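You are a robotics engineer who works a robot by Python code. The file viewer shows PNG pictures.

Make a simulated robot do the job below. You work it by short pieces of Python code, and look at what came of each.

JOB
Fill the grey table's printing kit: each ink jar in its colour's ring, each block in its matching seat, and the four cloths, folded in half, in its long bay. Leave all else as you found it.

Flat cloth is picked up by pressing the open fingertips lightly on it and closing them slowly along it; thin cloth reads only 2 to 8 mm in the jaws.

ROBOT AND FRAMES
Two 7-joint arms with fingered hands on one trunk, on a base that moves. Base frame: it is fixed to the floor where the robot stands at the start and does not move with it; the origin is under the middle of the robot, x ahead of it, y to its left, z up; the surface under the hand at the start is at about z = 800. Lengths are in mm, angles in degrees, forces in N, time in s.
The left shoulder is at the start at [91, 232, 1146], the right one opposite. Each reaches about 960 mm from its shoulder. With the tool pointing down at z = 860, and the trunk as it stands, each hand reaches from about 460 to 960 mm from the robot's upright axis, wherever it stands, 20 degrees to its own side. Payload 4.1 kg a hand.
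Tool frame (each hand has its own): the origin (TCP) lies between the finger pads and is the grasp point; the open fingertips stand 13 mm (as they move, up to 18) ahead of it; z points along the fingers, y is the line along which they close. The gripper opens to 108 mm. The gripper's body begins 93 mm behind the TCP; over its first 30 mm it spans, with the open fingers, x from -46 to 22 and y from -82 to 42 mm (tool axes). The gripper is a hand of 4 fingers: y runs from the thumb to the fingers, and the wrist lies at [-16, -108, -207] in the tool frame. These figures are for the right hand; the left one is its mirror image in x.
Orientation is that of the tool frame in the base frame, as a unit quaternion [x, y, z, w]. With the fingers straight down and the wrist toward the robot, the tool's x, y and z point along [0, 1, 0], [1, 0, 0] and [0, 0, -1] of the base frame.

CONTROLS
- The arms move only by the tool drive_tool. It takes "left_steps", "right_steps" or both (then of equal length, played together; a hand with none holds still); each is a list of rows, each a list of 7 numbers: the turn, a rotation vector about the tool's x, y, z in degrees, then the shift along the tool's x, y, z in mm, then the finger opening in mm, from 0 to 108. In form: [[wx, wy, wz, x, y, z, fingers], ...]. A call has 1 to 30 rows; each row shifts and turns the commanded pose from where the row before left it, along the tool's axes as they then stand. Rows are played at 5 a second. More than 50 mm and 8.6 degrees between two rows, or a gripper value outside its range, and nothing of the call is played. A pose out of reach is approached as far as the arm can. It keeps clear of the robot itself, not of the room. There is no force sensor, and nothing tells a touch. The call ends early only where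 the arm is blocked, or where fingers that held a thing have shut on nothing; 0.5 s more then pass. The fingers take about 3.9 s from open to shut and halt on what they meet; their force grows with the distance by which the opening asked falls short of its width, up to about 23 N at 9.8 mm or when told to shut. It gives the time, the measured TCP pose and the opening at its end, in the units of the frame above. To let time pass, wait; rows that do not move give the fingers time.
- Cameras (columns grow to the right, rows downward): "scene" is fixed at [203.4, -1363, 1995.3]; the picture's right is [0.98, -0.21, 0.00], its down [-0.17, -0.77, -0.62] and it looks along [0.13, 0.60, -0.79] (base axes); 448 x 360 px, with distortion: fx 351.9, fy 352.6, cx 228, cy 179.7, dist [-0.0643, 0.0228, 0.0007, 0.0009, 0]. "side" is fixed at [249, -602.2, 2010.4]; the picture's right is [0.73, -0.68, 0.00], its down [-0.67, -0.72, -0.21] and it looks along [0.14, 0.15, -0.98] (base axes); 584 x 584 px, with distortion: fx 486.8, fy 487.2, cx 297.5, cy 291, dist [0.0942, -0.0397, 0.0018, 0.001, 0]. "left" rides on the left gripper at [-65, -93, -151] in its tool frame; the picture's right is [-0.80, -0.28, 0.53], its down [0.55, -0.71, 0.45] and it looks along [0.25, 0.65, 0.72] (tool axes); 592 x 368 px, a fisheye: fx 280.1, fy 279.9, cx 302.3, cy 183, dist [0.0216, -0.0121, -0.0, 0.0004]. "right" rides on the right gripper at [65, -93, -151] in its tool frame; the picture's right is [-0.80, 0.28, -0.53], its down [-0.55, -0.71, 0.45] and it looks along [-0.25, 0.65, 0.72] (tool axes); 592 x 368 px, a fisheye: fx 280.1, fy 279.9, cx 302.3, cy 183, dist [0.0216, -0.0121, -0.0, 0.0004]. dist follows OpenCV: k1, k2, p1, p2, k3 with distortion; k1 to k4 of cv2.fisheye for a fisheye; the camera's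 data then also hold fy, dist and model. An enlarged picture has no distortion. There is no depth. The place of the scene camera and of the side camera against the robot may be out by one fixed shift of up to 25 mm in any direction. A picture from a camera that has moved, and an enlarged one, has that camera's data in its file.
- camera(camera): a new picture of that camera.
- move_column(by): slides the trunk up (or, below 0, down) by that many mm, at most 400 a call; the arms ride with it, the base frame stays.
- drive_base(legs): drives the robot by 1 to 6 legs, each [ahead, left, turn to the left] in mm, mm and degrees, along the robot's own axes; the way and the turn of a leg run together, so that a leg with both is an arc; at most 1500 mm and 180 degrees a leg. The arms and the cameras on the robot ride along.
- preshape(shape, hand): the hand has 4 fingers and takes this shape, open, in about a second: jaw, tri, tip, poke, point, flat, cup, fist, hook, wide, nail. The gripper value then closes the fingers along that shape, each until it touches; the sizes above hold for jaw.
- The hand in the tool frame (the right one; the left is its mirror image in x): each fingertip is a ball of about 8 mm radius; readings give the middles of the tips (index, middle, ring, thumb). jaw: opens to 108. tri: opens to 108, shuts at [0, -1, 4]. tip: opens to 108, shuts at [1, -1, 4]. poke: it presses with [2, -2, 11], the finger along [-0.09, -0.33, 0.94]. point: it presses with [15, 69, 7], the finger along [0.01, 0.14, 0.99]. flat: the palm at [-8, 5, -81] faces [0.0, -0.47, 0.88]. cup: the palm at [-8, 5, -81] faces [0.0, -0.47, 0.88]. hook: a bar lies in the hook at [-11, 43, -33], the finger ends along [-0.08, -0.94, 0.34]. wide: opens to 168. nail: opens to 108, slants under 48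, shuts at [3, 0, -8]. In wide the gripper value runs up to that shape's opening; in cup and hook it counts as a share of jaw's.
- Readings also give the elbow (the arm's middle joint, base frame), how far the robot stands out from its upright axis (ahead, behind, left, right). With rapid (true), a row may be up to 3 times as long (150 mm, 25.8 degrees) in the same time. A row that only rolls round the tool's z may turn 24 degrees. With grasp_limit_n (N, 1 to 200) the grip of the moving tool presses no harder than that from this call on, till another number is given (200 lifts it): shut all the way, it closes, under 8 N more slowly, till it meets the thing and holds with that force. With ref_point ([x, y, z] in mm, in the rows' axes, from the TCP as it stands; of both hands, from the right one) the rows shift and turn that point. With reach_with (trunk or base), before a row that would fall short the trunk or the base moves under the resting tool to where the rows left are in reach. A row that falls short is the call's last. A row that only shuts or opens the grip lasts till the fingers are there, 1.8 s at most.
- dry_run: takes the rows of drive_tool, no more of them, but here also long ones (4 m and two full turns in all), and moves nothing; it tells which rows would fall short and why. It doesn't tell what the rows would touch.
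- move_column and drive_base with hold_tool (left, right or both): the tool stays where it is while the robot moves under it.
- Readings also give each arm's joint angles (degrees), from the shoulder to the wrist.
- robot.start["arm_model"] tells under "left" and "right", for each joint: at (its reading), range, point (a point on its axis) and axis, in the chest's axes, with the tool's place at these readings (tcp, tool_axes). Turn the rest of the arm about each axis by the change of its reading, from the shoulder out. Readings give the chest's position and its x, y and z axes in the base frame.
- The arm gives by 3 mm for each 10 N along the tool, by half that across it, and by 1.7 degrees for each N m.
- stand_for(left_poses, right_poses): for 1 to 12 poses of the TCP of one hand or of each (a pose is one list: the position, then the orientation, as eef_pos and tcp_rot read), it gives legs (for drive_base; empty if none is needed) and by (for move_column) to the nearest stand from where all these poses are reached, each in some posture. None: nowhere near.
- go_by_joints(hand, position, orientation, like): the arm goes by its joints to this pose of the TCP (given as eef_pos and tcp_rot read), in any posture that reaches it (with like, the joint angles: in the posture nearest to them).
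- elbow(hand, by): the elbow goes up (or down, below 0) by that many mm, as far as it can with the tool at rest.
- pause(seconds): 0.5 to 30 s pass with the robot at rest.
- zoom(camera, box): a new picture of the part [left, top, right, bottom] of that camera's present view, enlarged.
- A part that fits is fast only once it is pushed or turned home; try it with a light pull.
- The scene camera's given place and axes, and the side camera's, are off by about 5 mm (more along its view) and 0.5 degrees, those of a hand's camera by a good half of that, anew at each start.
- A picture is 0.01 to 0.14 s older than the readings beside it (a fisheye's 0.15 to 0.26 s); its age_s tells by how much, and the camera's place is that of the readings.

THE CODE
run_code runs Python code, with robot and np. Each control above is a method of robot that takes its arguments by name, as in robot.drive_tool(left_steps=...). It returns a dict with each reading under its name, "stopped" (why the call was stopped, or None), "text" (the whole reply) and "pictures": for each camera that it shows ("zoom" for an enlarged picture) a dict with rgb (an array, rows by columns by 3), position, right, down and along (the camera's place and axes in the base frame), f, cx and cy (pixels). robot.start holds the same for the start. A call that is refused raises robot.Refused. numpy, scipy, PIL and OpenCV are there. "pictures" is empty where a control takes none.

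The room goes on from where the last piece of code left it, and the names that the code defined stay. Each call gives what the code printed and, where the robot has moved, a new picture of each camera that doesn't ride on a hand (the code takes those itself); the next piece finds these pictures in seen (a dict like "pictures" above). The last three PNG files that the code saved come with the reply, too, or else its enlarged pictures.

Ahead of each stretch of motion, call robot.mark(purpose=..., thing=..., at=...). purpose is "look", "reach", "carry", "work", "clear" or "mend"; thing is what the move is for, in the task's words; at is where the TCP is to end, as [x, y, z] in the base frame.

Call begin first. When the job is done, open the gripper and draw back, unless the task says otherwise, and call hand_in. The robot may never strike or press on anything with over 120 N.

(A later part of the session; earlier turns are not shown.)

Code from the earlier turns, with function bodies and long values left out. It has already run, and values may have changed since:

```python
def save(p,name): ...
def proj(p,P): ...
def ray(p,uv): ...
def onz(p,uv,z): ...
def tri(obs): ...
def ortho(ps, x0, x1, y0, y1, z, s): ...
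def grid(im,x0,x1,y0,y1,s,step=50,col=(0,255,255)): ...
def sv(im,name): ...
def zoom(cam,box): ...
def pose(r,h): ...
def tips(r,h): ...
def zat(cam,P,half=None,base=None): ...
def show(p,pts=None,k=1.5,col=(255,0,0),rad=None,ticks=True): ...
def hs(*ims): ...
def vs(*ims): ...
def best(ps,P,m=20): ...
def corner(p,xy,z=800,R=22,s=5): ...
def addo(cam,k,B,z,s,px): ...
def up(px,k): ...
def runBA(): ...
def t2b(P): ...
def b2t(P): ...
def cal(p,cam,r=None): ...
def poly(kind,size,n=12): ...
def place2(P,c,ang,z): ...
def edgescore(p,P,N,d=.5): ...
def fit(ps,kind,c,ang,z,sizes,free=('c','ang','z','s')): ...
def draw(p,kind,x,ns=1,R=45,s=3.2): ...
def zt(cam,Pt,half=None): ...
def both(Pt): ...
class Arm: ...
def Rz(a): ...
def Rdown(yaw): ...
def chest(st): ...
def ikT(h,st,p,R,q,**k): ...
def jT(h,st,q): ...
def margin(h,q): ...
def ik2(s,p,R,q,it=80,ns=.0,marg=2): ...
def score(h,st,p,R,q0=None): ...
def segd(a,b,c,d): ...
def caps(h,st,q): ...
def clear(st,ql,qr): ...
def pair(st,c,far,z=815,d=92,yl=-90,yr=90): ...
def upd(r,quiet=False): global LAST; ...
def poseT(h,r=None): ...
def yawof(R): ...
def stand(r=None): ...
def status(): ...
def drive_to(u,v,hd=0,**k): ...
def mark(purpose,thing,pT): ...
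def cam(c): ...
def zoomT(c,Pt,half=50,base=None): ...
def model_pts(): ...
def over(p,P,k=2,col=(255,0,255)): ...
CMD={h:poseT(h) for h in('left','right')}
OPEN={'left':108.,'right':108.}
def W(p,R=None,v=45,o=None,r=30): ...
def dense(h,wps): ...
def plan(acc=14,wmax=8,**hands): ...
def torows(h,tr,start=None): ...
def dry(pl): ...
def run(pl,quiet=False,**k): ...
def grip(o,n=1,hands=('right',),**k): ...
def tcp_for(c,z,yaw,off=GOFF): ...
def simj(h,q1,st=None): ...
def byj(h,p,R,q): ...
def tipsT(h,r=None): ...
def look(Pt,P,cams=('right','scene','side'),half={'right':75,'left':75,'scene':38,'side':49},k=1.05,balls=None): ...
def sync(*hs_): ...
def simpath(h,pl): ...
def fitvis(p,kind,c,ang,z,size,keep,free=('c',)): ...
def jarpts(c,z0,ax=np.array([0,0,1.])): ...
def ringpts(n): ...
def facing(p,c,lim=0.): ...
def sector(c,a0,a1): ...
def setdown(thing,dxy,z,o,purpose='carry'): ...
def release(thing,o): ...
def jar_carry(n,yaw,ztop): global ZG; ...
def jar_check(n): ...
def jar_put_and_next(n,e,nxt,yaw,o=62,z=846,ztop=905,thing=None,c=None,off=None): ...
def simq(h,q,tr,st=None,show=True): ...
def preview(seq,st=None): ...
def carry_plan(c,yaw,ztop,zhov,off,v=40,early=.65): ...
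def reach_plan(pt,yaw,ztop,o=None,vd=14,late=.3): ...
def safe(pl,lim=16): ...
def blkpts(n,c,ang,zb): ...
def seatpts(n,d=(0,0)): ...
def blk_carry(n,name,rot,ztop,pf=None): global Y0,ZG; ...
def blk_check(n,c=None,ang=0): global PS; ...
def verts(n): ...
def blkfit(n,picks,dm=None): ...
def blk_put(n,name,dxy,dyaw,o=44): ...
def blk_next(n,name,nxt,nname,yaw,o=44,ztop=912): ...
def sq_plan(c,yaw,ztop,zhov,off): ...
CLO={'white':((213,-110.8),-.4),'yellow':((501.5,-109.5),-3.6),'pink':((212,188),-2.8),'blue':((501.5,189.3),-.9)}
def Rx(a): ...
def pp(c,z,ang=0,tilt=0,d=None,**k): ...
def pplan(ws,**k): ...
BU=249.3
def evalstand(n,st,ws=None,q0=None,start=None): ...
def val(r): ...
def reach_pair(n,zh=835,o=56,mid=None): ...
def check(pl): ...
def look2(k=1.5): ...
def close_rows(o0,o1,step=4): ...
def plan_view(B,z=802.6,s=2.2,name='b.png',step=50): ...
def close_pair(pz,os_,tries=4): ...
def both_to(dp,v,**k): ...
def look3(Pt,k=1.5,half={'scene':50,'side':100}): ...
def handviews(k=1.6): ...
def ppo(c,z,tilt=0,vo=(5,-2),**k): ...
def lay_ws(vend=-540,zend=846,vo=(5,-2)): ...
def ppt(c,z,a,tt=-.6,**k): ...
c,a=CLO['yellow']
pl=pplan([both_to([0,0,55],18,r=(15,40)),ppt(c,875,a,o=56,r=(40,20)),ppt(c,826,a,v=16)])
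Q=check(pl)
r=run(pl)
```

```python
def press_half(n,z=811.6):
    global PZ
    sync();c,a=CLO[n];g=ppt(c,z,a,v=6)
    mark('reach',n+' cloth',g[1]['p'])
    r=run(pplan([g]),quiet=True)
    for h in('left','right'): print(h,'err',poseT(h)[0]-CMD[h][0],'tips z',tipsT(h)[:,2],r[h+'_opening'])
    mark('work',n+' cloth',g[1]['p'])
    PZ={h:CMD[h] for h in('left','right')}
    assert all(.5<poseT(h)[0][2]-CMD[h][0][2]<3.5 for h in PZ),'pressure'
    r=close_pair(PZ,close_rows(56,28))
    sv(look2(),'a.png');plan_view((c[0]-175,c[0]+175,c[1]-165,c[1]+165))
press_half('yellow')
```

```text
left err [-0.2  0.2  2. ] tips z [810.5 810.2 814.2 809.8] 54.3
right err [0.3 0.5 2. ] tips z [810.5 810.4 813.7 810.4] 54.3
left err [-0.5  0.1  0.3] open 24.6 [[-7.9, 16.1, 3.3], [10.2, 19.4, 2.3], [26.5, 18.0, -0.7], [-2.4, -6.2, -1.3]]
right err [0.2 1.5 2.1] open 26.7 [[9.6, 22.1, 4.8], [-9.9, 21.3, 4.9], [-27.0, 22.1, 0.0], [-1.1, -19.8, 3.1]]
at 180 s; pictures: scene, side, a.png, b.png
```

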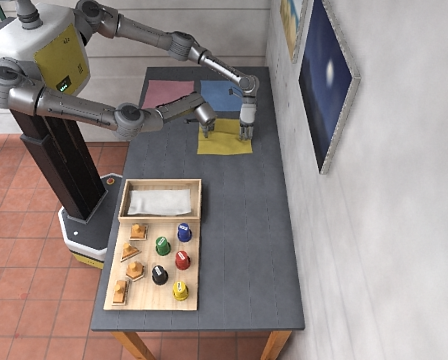

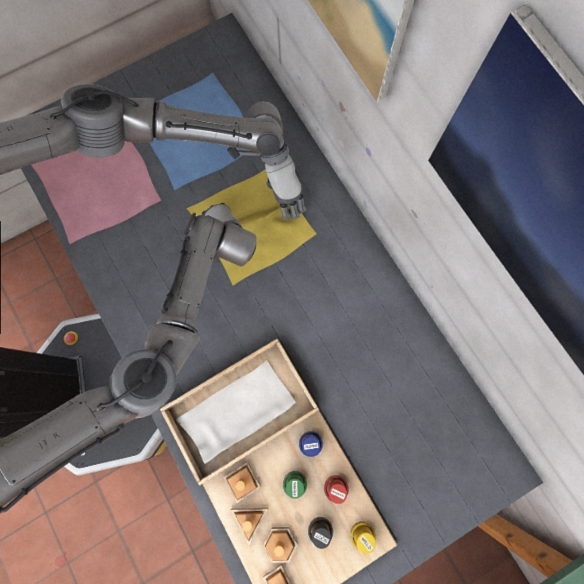

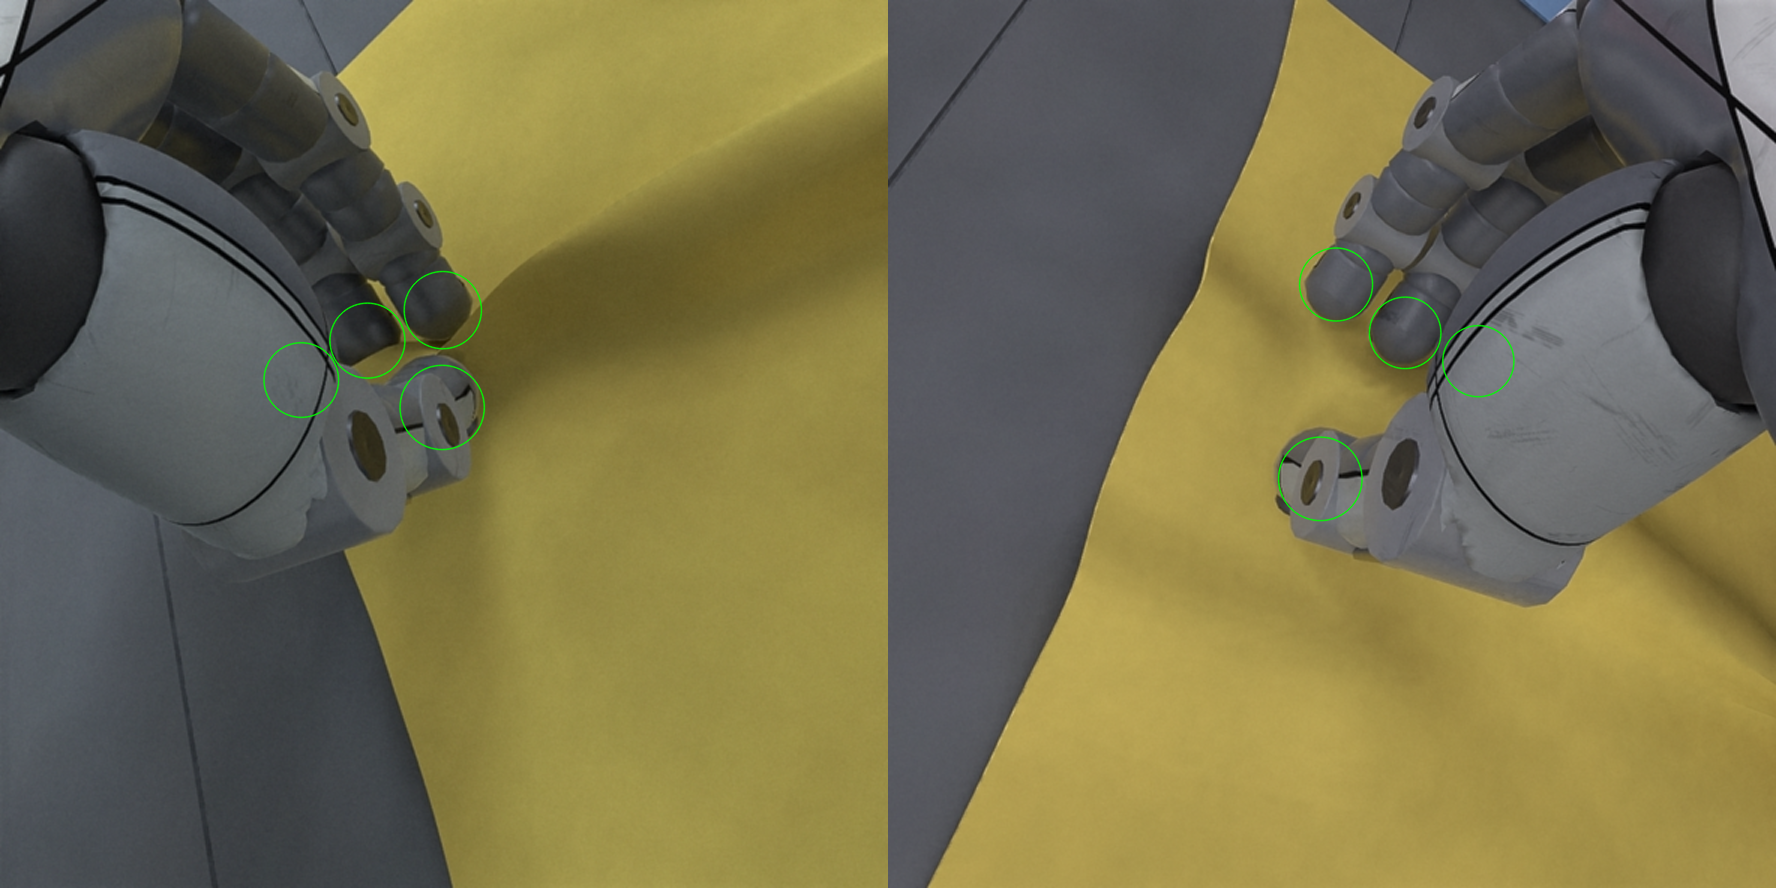

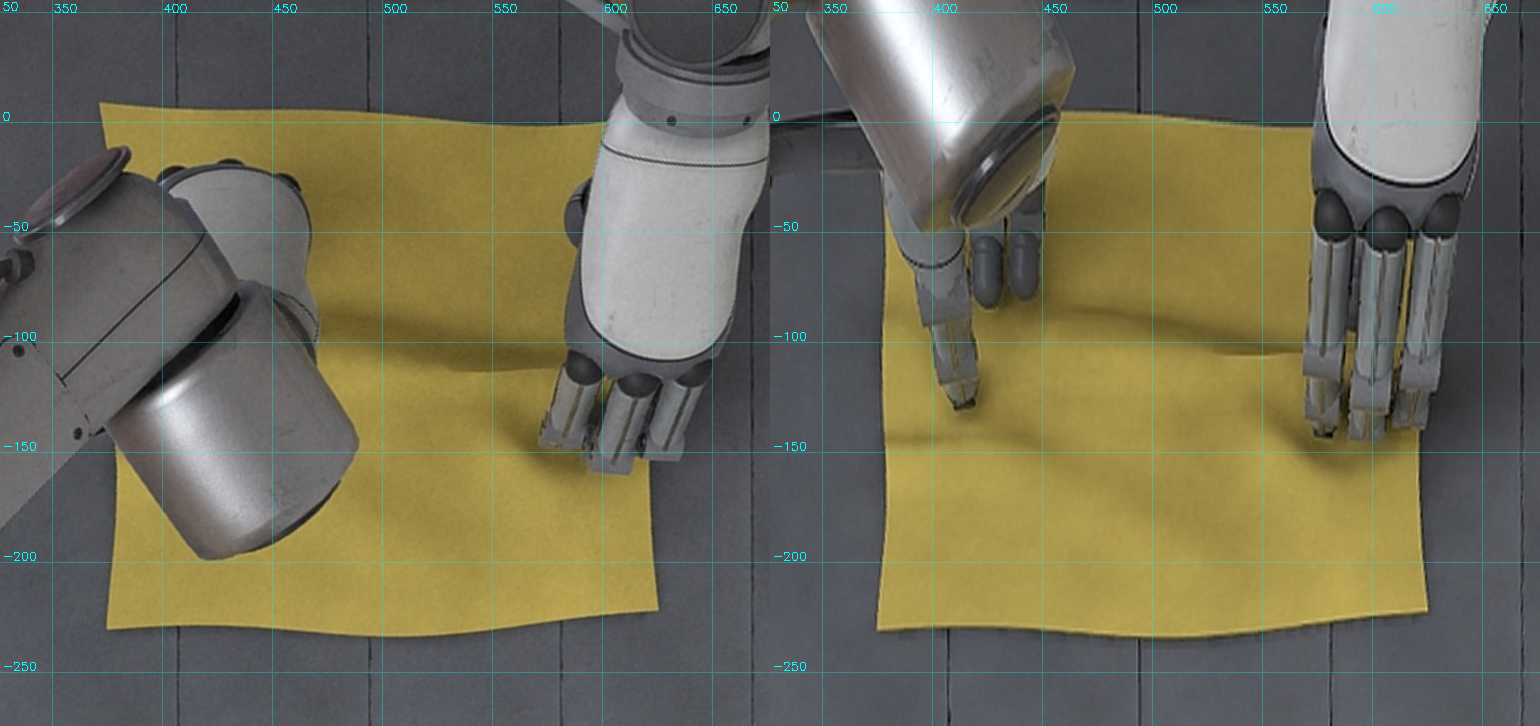

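```python
def tilt_for(o): return -57.3*1.1/(max(o,14)+16)
mark('mend','yellow cloth',[413.5,-111,817])
sync()
l=W(CMD['left'][0]+[0,0,4.5],None,v=5,r=0);r_=W(CMD['right'][0]+[0,0,3.5],None,v=5,r=0)
g=ppt((501.5,-112),817.5,-.6,tt=tilt_for(54),v=4,o=54)
pl=pplan([(l,r_),g]);pl={h:t+[t[-1]] for h,t in pl.items()}
r=run(pl);print(r['left_fingertips'],r['right_fingertips'])
sv(look2(),'a.png');c=CLO['yellow'][0];plan_view((c[0]-175,c[0]+175,c[1]-165,c[1]+165))
```

```text
left err [ 0.1  0.  -0.3] [-0.   0.2  0.1]
  right err [-0.5 -0.7 -2.5] [-0.3  0.2  0.1]
t 182.6 stand [-198.5 -173.   -18.7 1308.8]
  left [ 589.5 -112.9  817.2] yaw -90.4 z [-0.3 -0.9] open 52.1 q [ 51.  40. -51.  51. 103. -60. -70.] elb [ 299.  103. 1150.]
  right [ 413.  -111.8  815. ] yaw 89.5 z [-0.2  0.6] open 54.0 q [ 69.  -6. -79.  47. 100. -49. -56.] elb [ 159. -397. 1156.]
[[-8.6, 33.7, 5.3], [10.3, 36.0, 4.3], [26.9, 35.4, -0.3], [3.0, -34.8, 3.0]] [[8.6, 33.0, 4.8], [-9.5, 33.3, 4.1], [-27.7, 34.9, -0.2], [-2.4, -35.3, 3.2]]
at 183 s; pictures: scene, side, a.png, b.png
```

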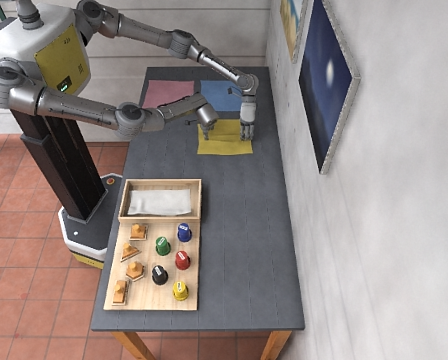

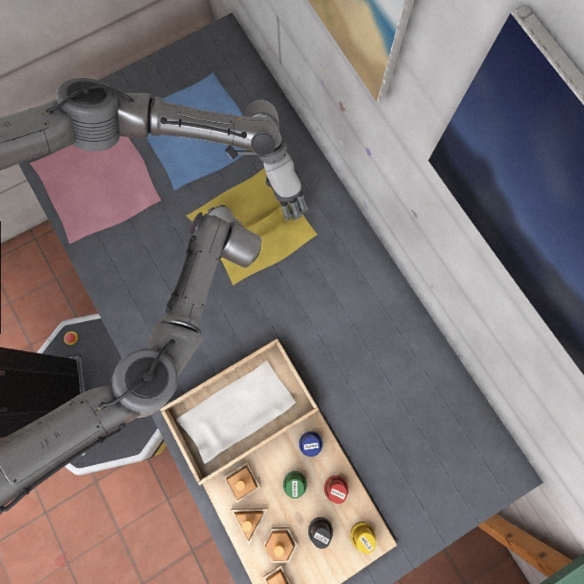

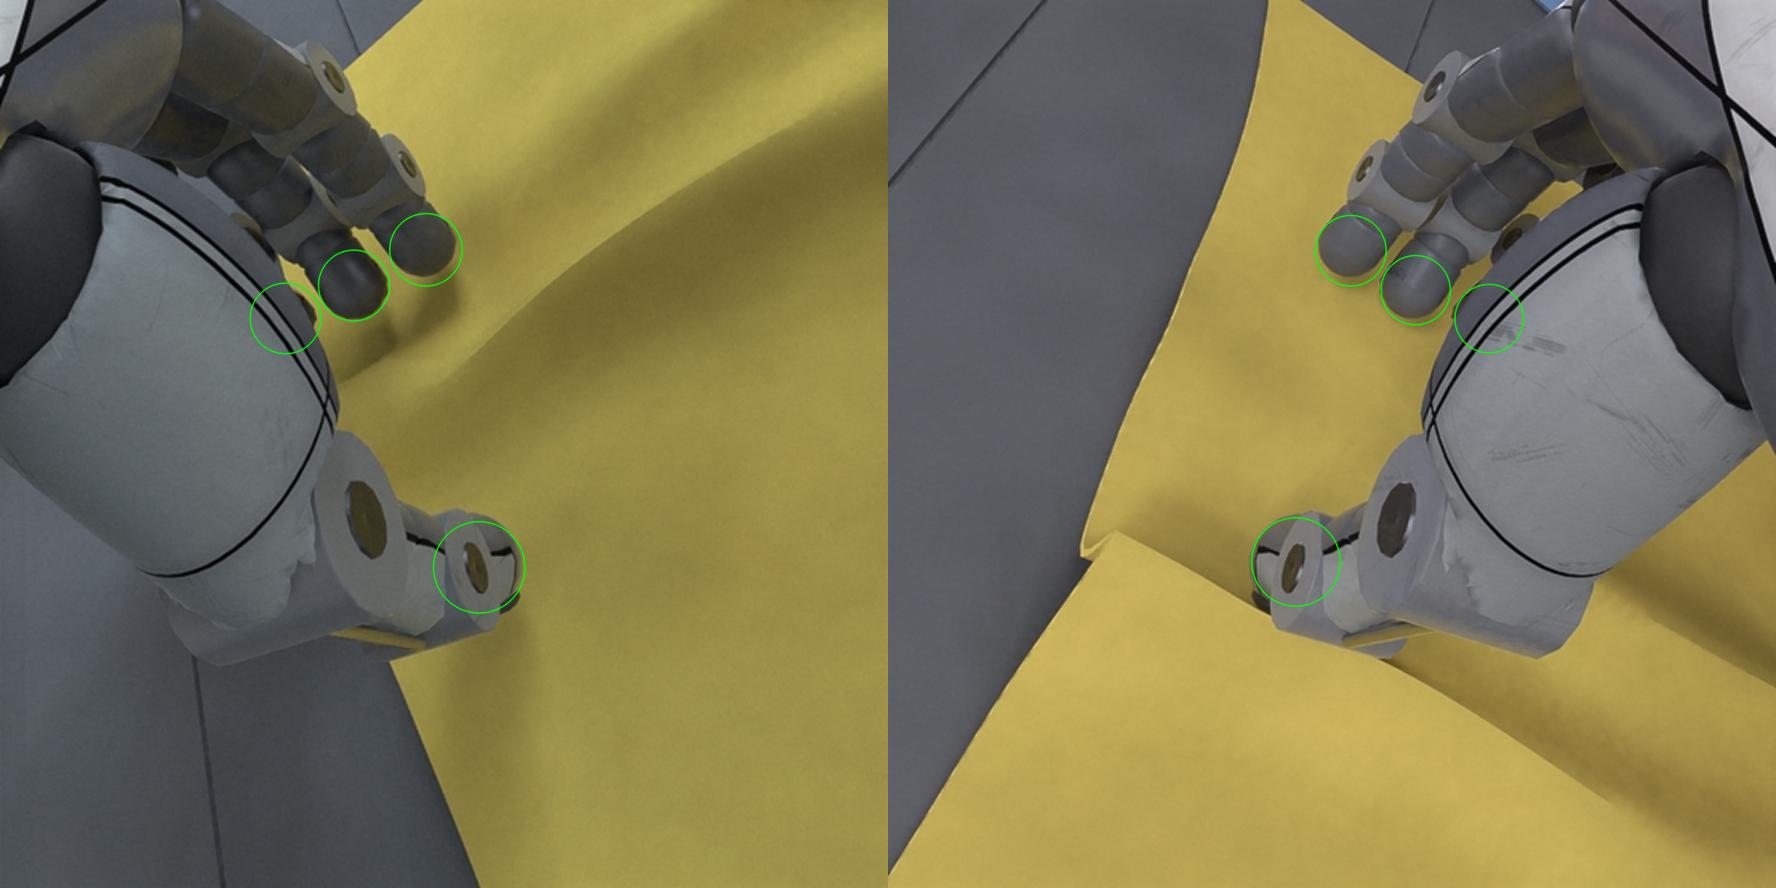

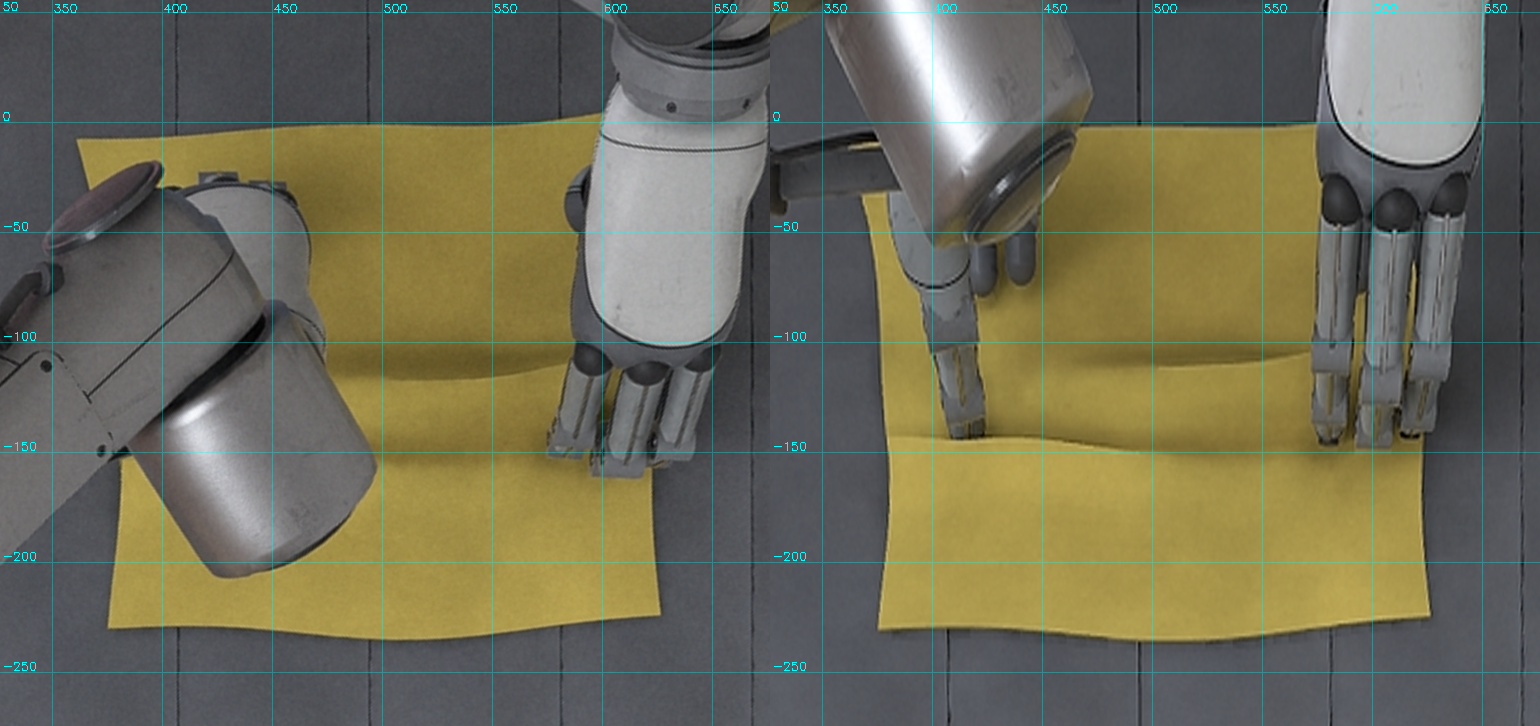

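```python
sync();p0=CMD['right'][0];Rr=ppt((501.5,-112),817.5,-.6,tt=-.9)[1]['R']
mark('mend','yellow cloth',[413,-106,821])
pl=plan(right=[W([413,p0[1],812.3],Rr,v=5,r=0),W([413,p0[1]+24,812.3],v=6,r=0),W([413,p0[1]+24,823],v=6,r=2),W([413,-105,823],v=8)])
r=run(pl)
sv(look2(),'a.png');c=CLO['yellow'][0];plan_view((c[0]-175,c[0]+175,c[1]-165,c[1]+165))
```

```text
right err [ 0.3 -0.2  0.6] [ 0.   0.2 -0.3]
t 184.6 stand [-198.5 -173.   -18.7 1308.8]
  left [ 589.6 -113.1  817.2] yaw -90.4 z [-0.3 -0.9] open 52.1 q [ 51.  40. -51.  51. 103. -60. -70.] elb [ 299.  103. 1150.]
  right [ 413.3 -105.2  823.6] yaw 89.1 z [-0.2  0.9] open 53.2 q [ 69.  -6. -78.  49.  99. -49. -54.] elb [ 159. -399. 1158.]
at 185 s; pictures: scene, side, a.png, b.png
```

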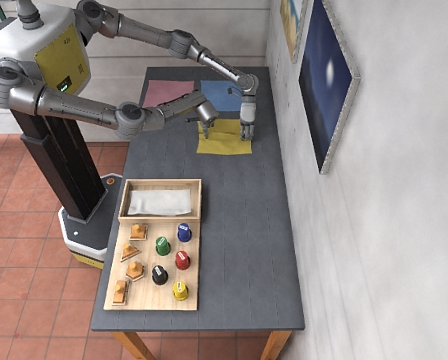

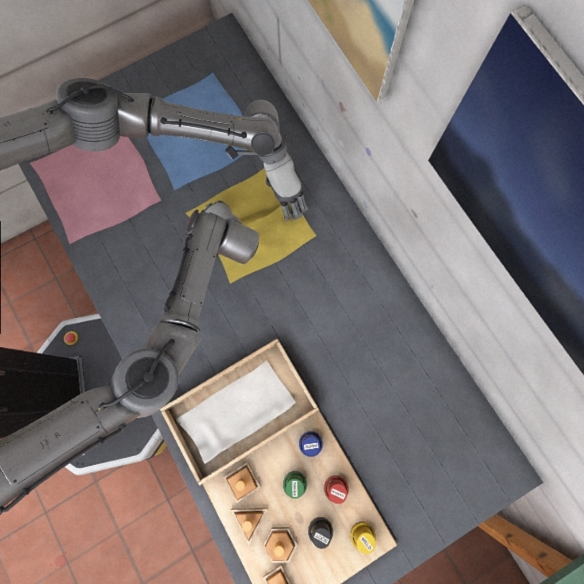

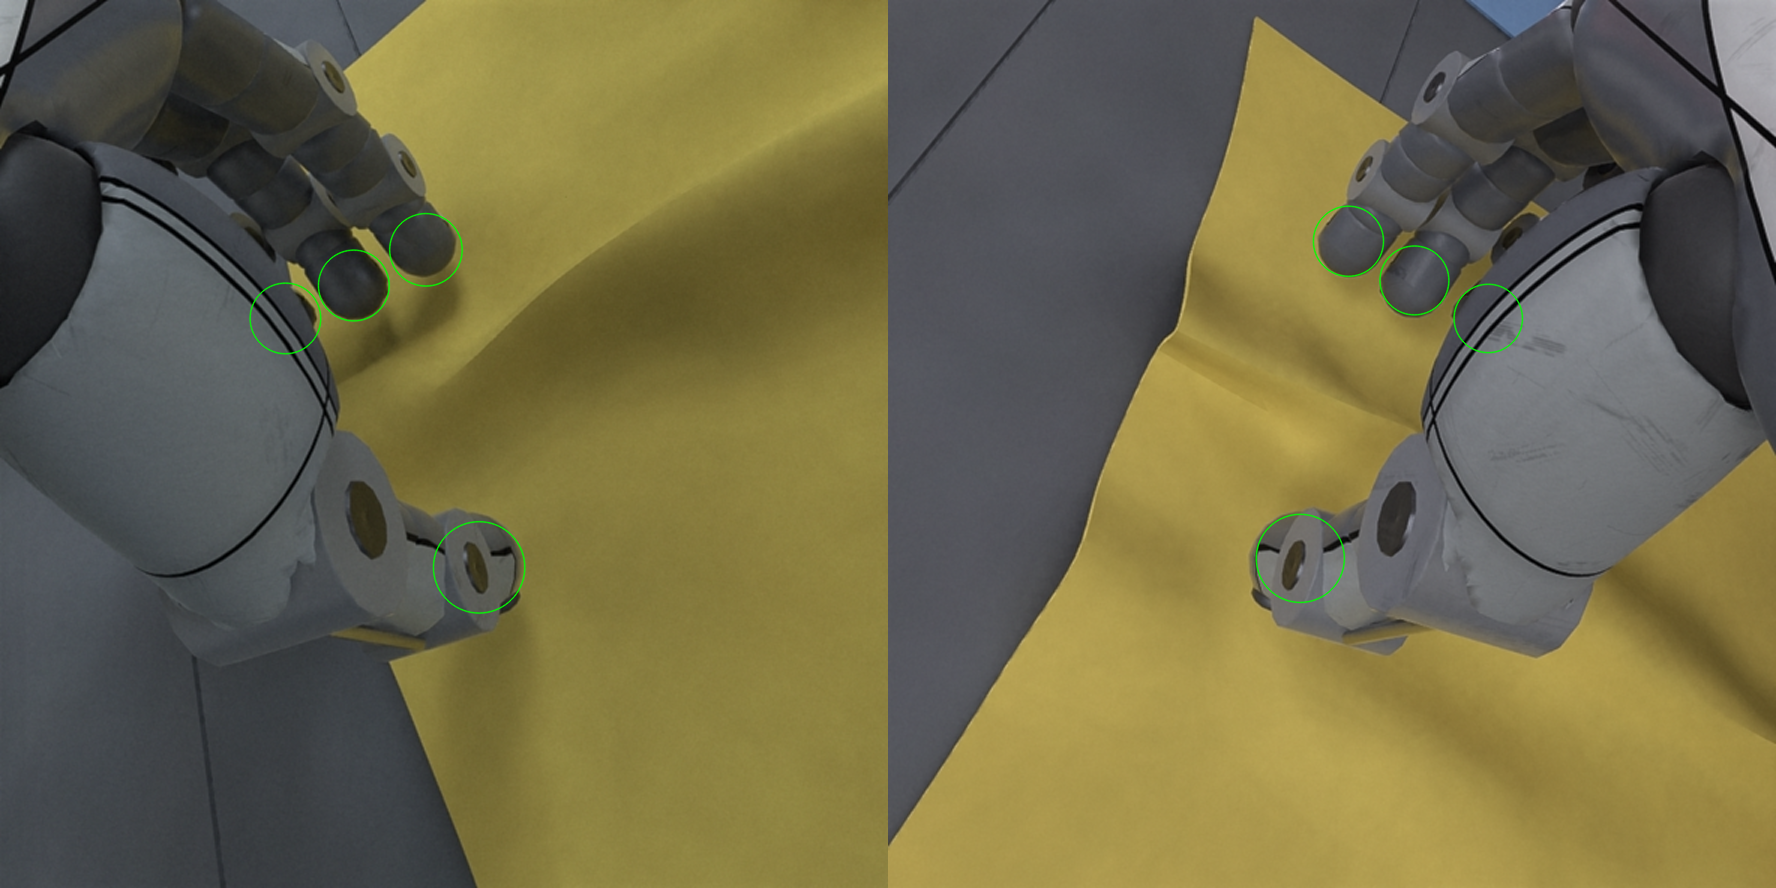

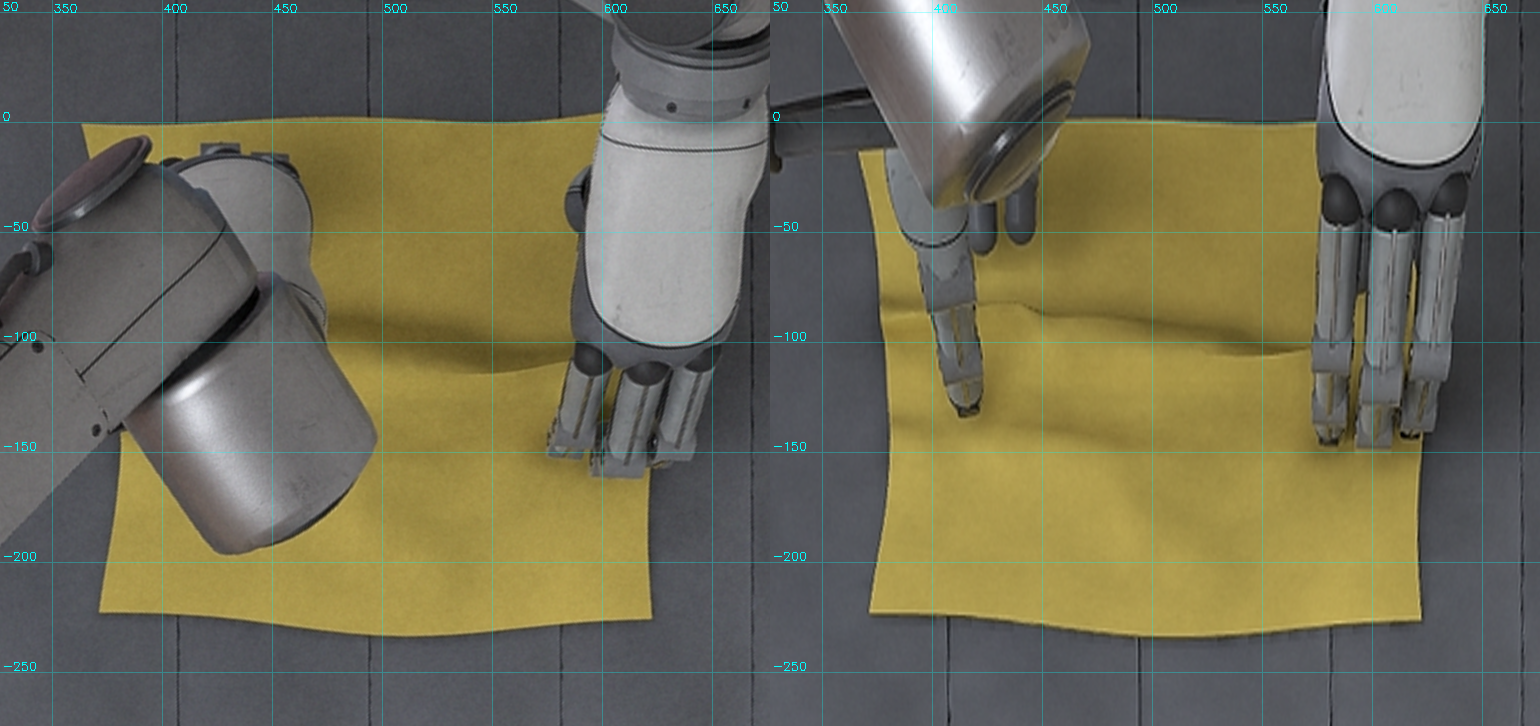

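```python
def close_sched(P,yaws,os_,dt={'left':0,'right':0},tries=5):
    for t in range(tries):
        pl={h:[(P[h],Rdown(yaws[h])@Rx(tilt_for(o)+dt[h]),o) for o in os_] for h in P}
        r=robot.drive_tool(**{h+'_steps':torows(h,tr) for h,tr in pl.items()});upd(r,True)
        if not r.get('stopped'):
            for h in P: CMD[h]=pl[h][-1][:2];OPEN[h]=os_[-1]
            break
        sync();om=max(r['left_opening'],r['right_opening']);os_=[o for o in os_ if o<om-2] or os_[-1:]
    for h in P: print(h,'err',poseT(h)[0]-P[h],'open',r[h+'_opening'],r[h+'_fingertips'])
    return r
def press(n,c,a,z=811.8,o=54,purpose='reach'):
    global PP,YW
    sync();g=ppt(c,z,a,tt=tilt_for(o),v=6,r=4)
    mark(purpose,n+' cloth',g[1]['p'])
    up_=tuple(W([w['p'][0],w['p'][1],max(z+5,CMD[h][0][2]-3)],w['R'],v=6,r=3) for h,w in zip(('left','right'),g))
    r=run(pplan([up_,g]),quiet=True)
    for h in('left','right'): print(h,'err',poseT(h)[0]-CMD[h][0],'tips z',tipsT(h)[:,2],r[h+'_opening'])
    PP={h:CMD[h][0] for h in('left','right')};YW={'left':a-90,'right':a+90}
    assert all(.5<poseT(h)[0][2]-CMD[h][0][2]<3.5 for h in PP),'pressure'
    mark('work',n+' cloth',g[1]['p'])
press('yellow',(501.5,-112.5),0,purpose='mend')
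r=close_sched(PP,YW,close_rows(54,2)[:-1]+[0,0])
sv(look2(),'a.png');c=CLO['yellow'][0];plan_view((c[0]-175,c[0]+175,c[1]-165,c[1]+165))
```

```text
left err [0.1 0.2 1.5] tips z [808.5 809.6 814.3 809.8] 52.4
right err [-1.   0.5  2. ] tips z [809.1 810.5 814.4 810.6] 53.7
left err [-0.2  0.1  0.7] open 10.0 [[-8.5, 12.3, 2.9], [9.8, 11.2, 3.4], [27.2, 8.9, -0.1], [-2.6, -2.6, -0.9]]
right err [-0.2  0.4  2.1] open 8.9 [[8.0, 11.1, 4.0], [-9.4, 10.6, 3.2], [-26.9, 8.4, 1.0], [2.8, -4.9, 0.0]]
at 190 s; pictures: scene, side, a.png, b.png
```

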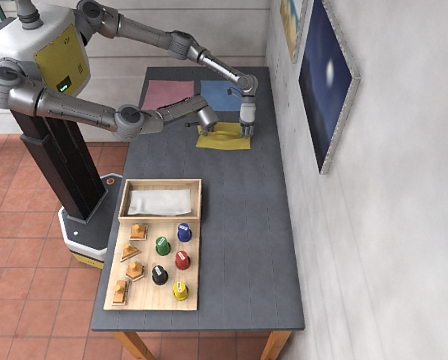

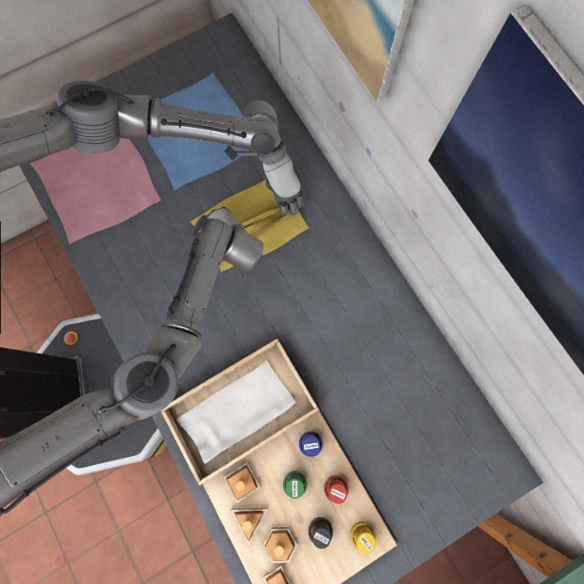

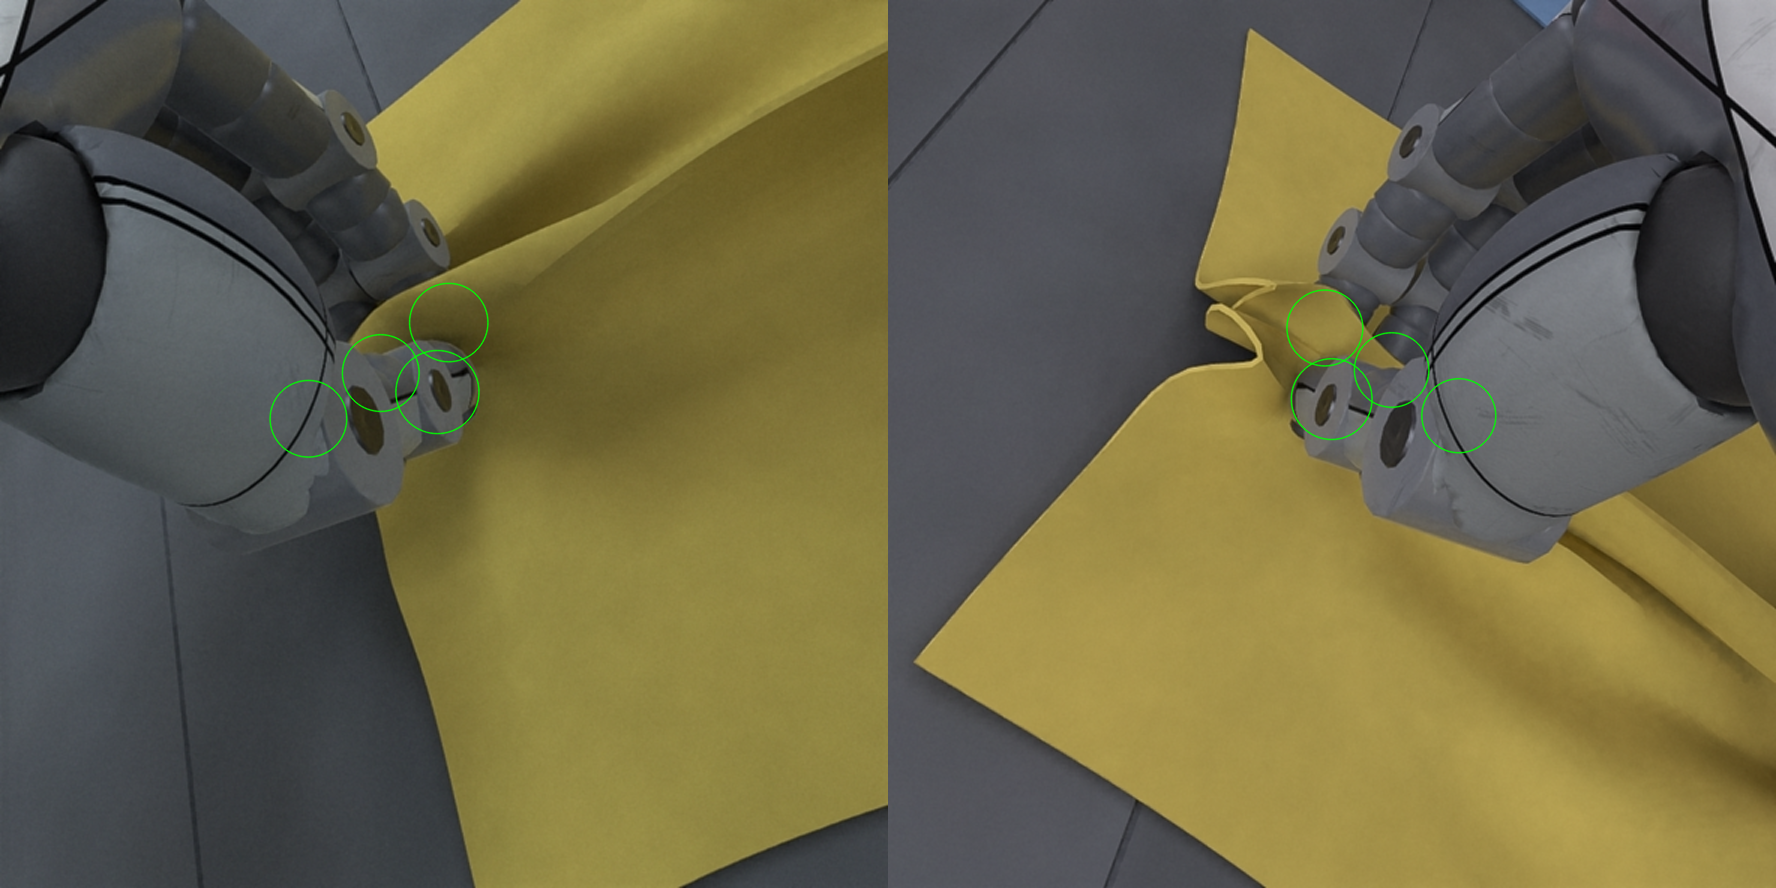

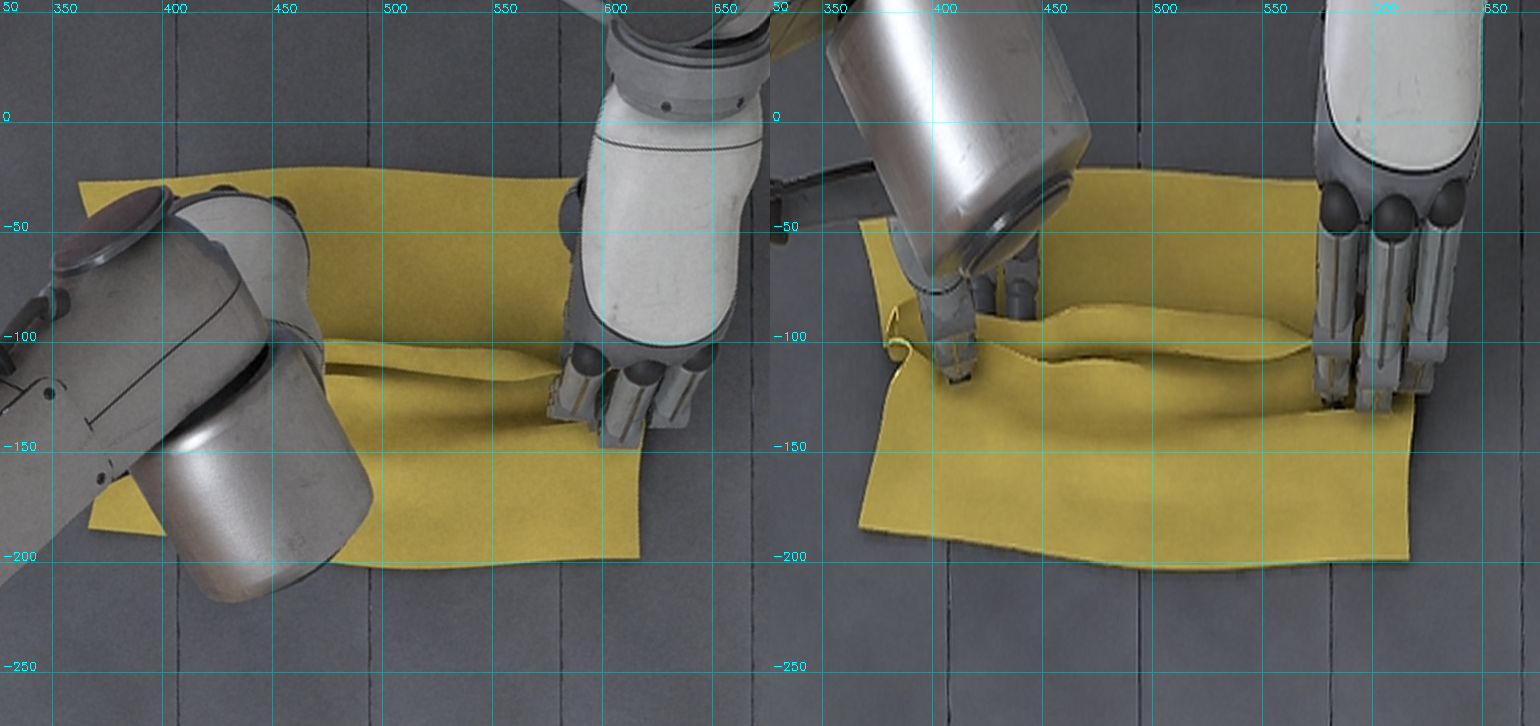

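```python
mark('mend','yellow cloth',PP['right'])
r=close_sched(PP,YW,list(np.arange(14,69,6.)))
sv(look2(),'a.png');c=CLO['yellow'][0];plan_view((c[0]-175,c[0]+175,c[1]-165,c[1]+165))
```

```text
left err [-0.  -0.1  1.2] open 71.0 [[-8.0, 45.2, 4.6], [9.8, 44.7, 4.1], [28.4, 42.6, -0.7], [4.4, -42.3, 3.2]]
right err [-0.3  0.4  1.1] open 74.2 [[9.2, 42.0, 3.8], [-9.7, 43.4, 4.2], [-28.2, 42.3, 0.4], [-4.6, -48.3, 2.7]]
at 194 s; pictures: scene, side, a.png, b.png
```

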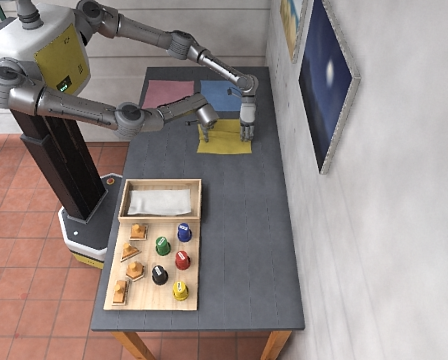

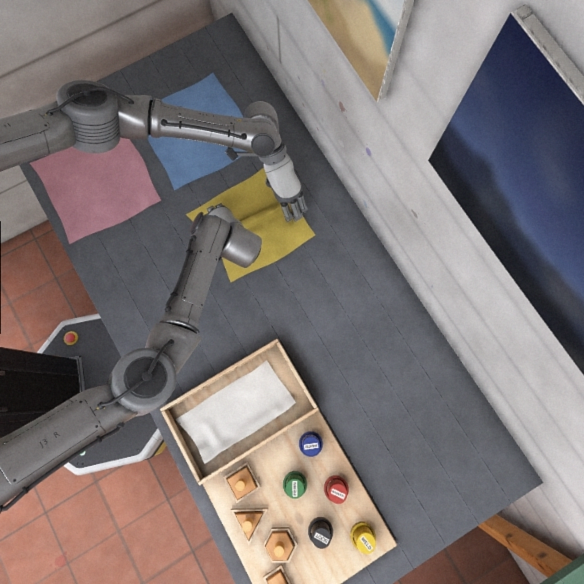

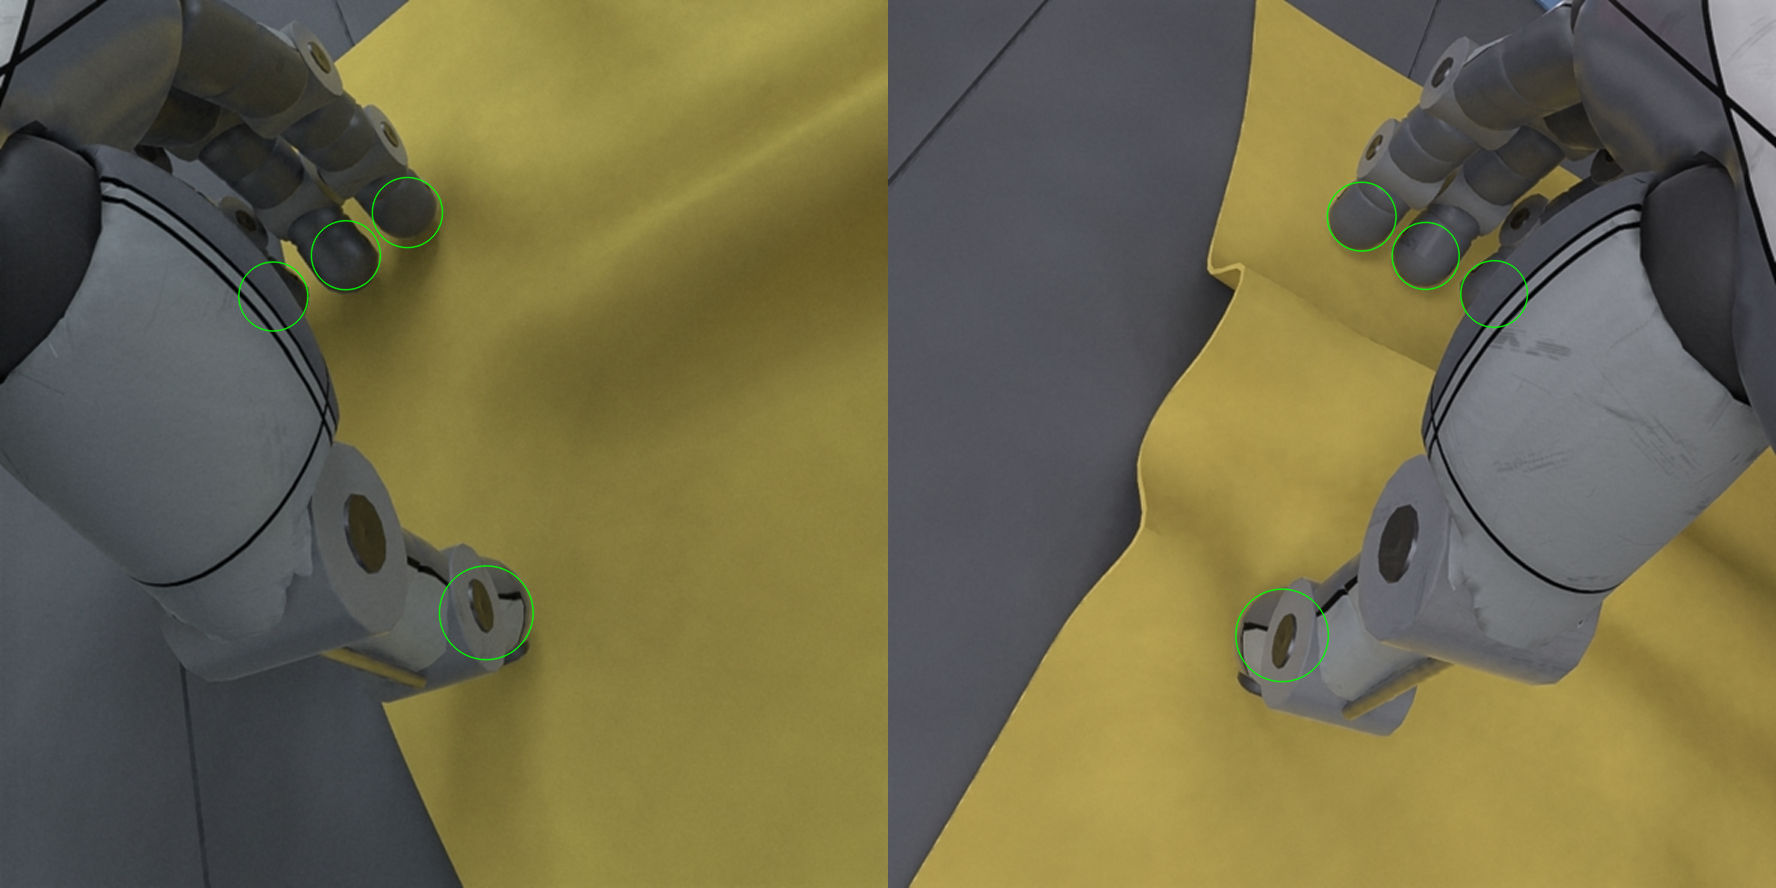

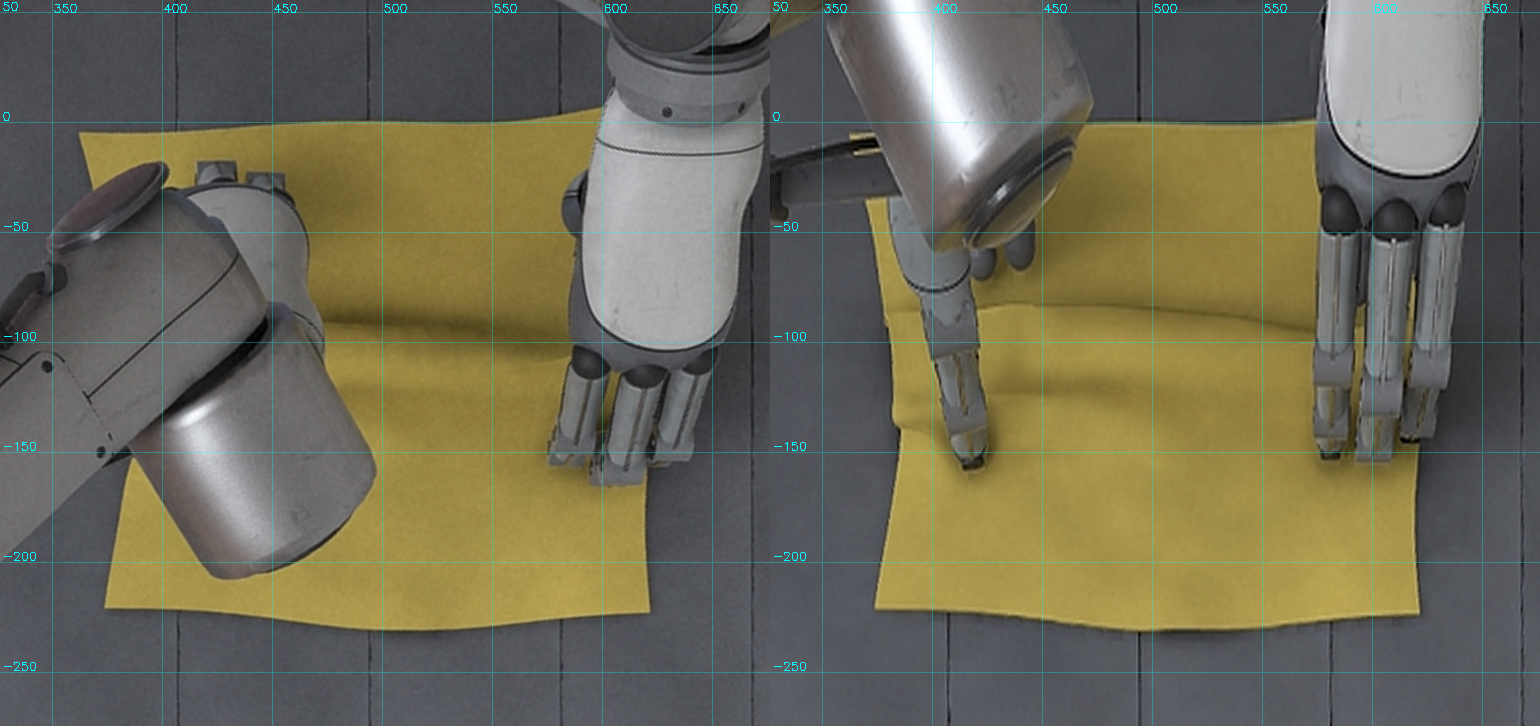

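```python
mark('mend','yellow cloth',PP['right']+[0,0,14])
ol=[72,72,76,76,76];orr=[76,82,88,94,100]
pl={'left':[(PP['left'],Rdown(-90)@Rx(tilt_for(o)),o) for o in ol],'right':[(PP['right'],Rdown(90)@Rx(tilt_for(o)),o) for o in orr]}
r=run(pl,quiet=True);print(r['left_opening'],r['right_opening'])
pl=pplan([both_to([0,0,15],8)]);r=run(pl,quiet=True)
r=grip(42,hands=('left','right'),n=2)
sv(look2(),'a.png');c=CLO['yellow'][0];plan_view((c[0]-175,c[0]+175,c[1]-165,c[1]+165))
```

```text
62.4 99.6
  left err [-0.3  0.4 -0.1] [-0.1  0.1 -0.1]
  right err [-0.6  0.5 -0.3] [0.4 0.2 0. ]
t 199.2 stand [-198.5 -173.   -18.7 1308.4]
  left [ 589.2 -112.1  826.7] yaw -90.1 z [-0.1 -0.8] open 41.6 q [ 50.  42. -51.  54. 102. -59. -68.] elb [ 298.  113. 1153.]
  right [ 412.9 -112.   826.5] yaw 90.0 z [-0.2  0.9] open 42.9 q [ 69.  -5. -79.  50. 100. -49. -55.] elb [ 162. -406. 1161.]
at 199 s; pictures: scene, side, a.png, b.png
```

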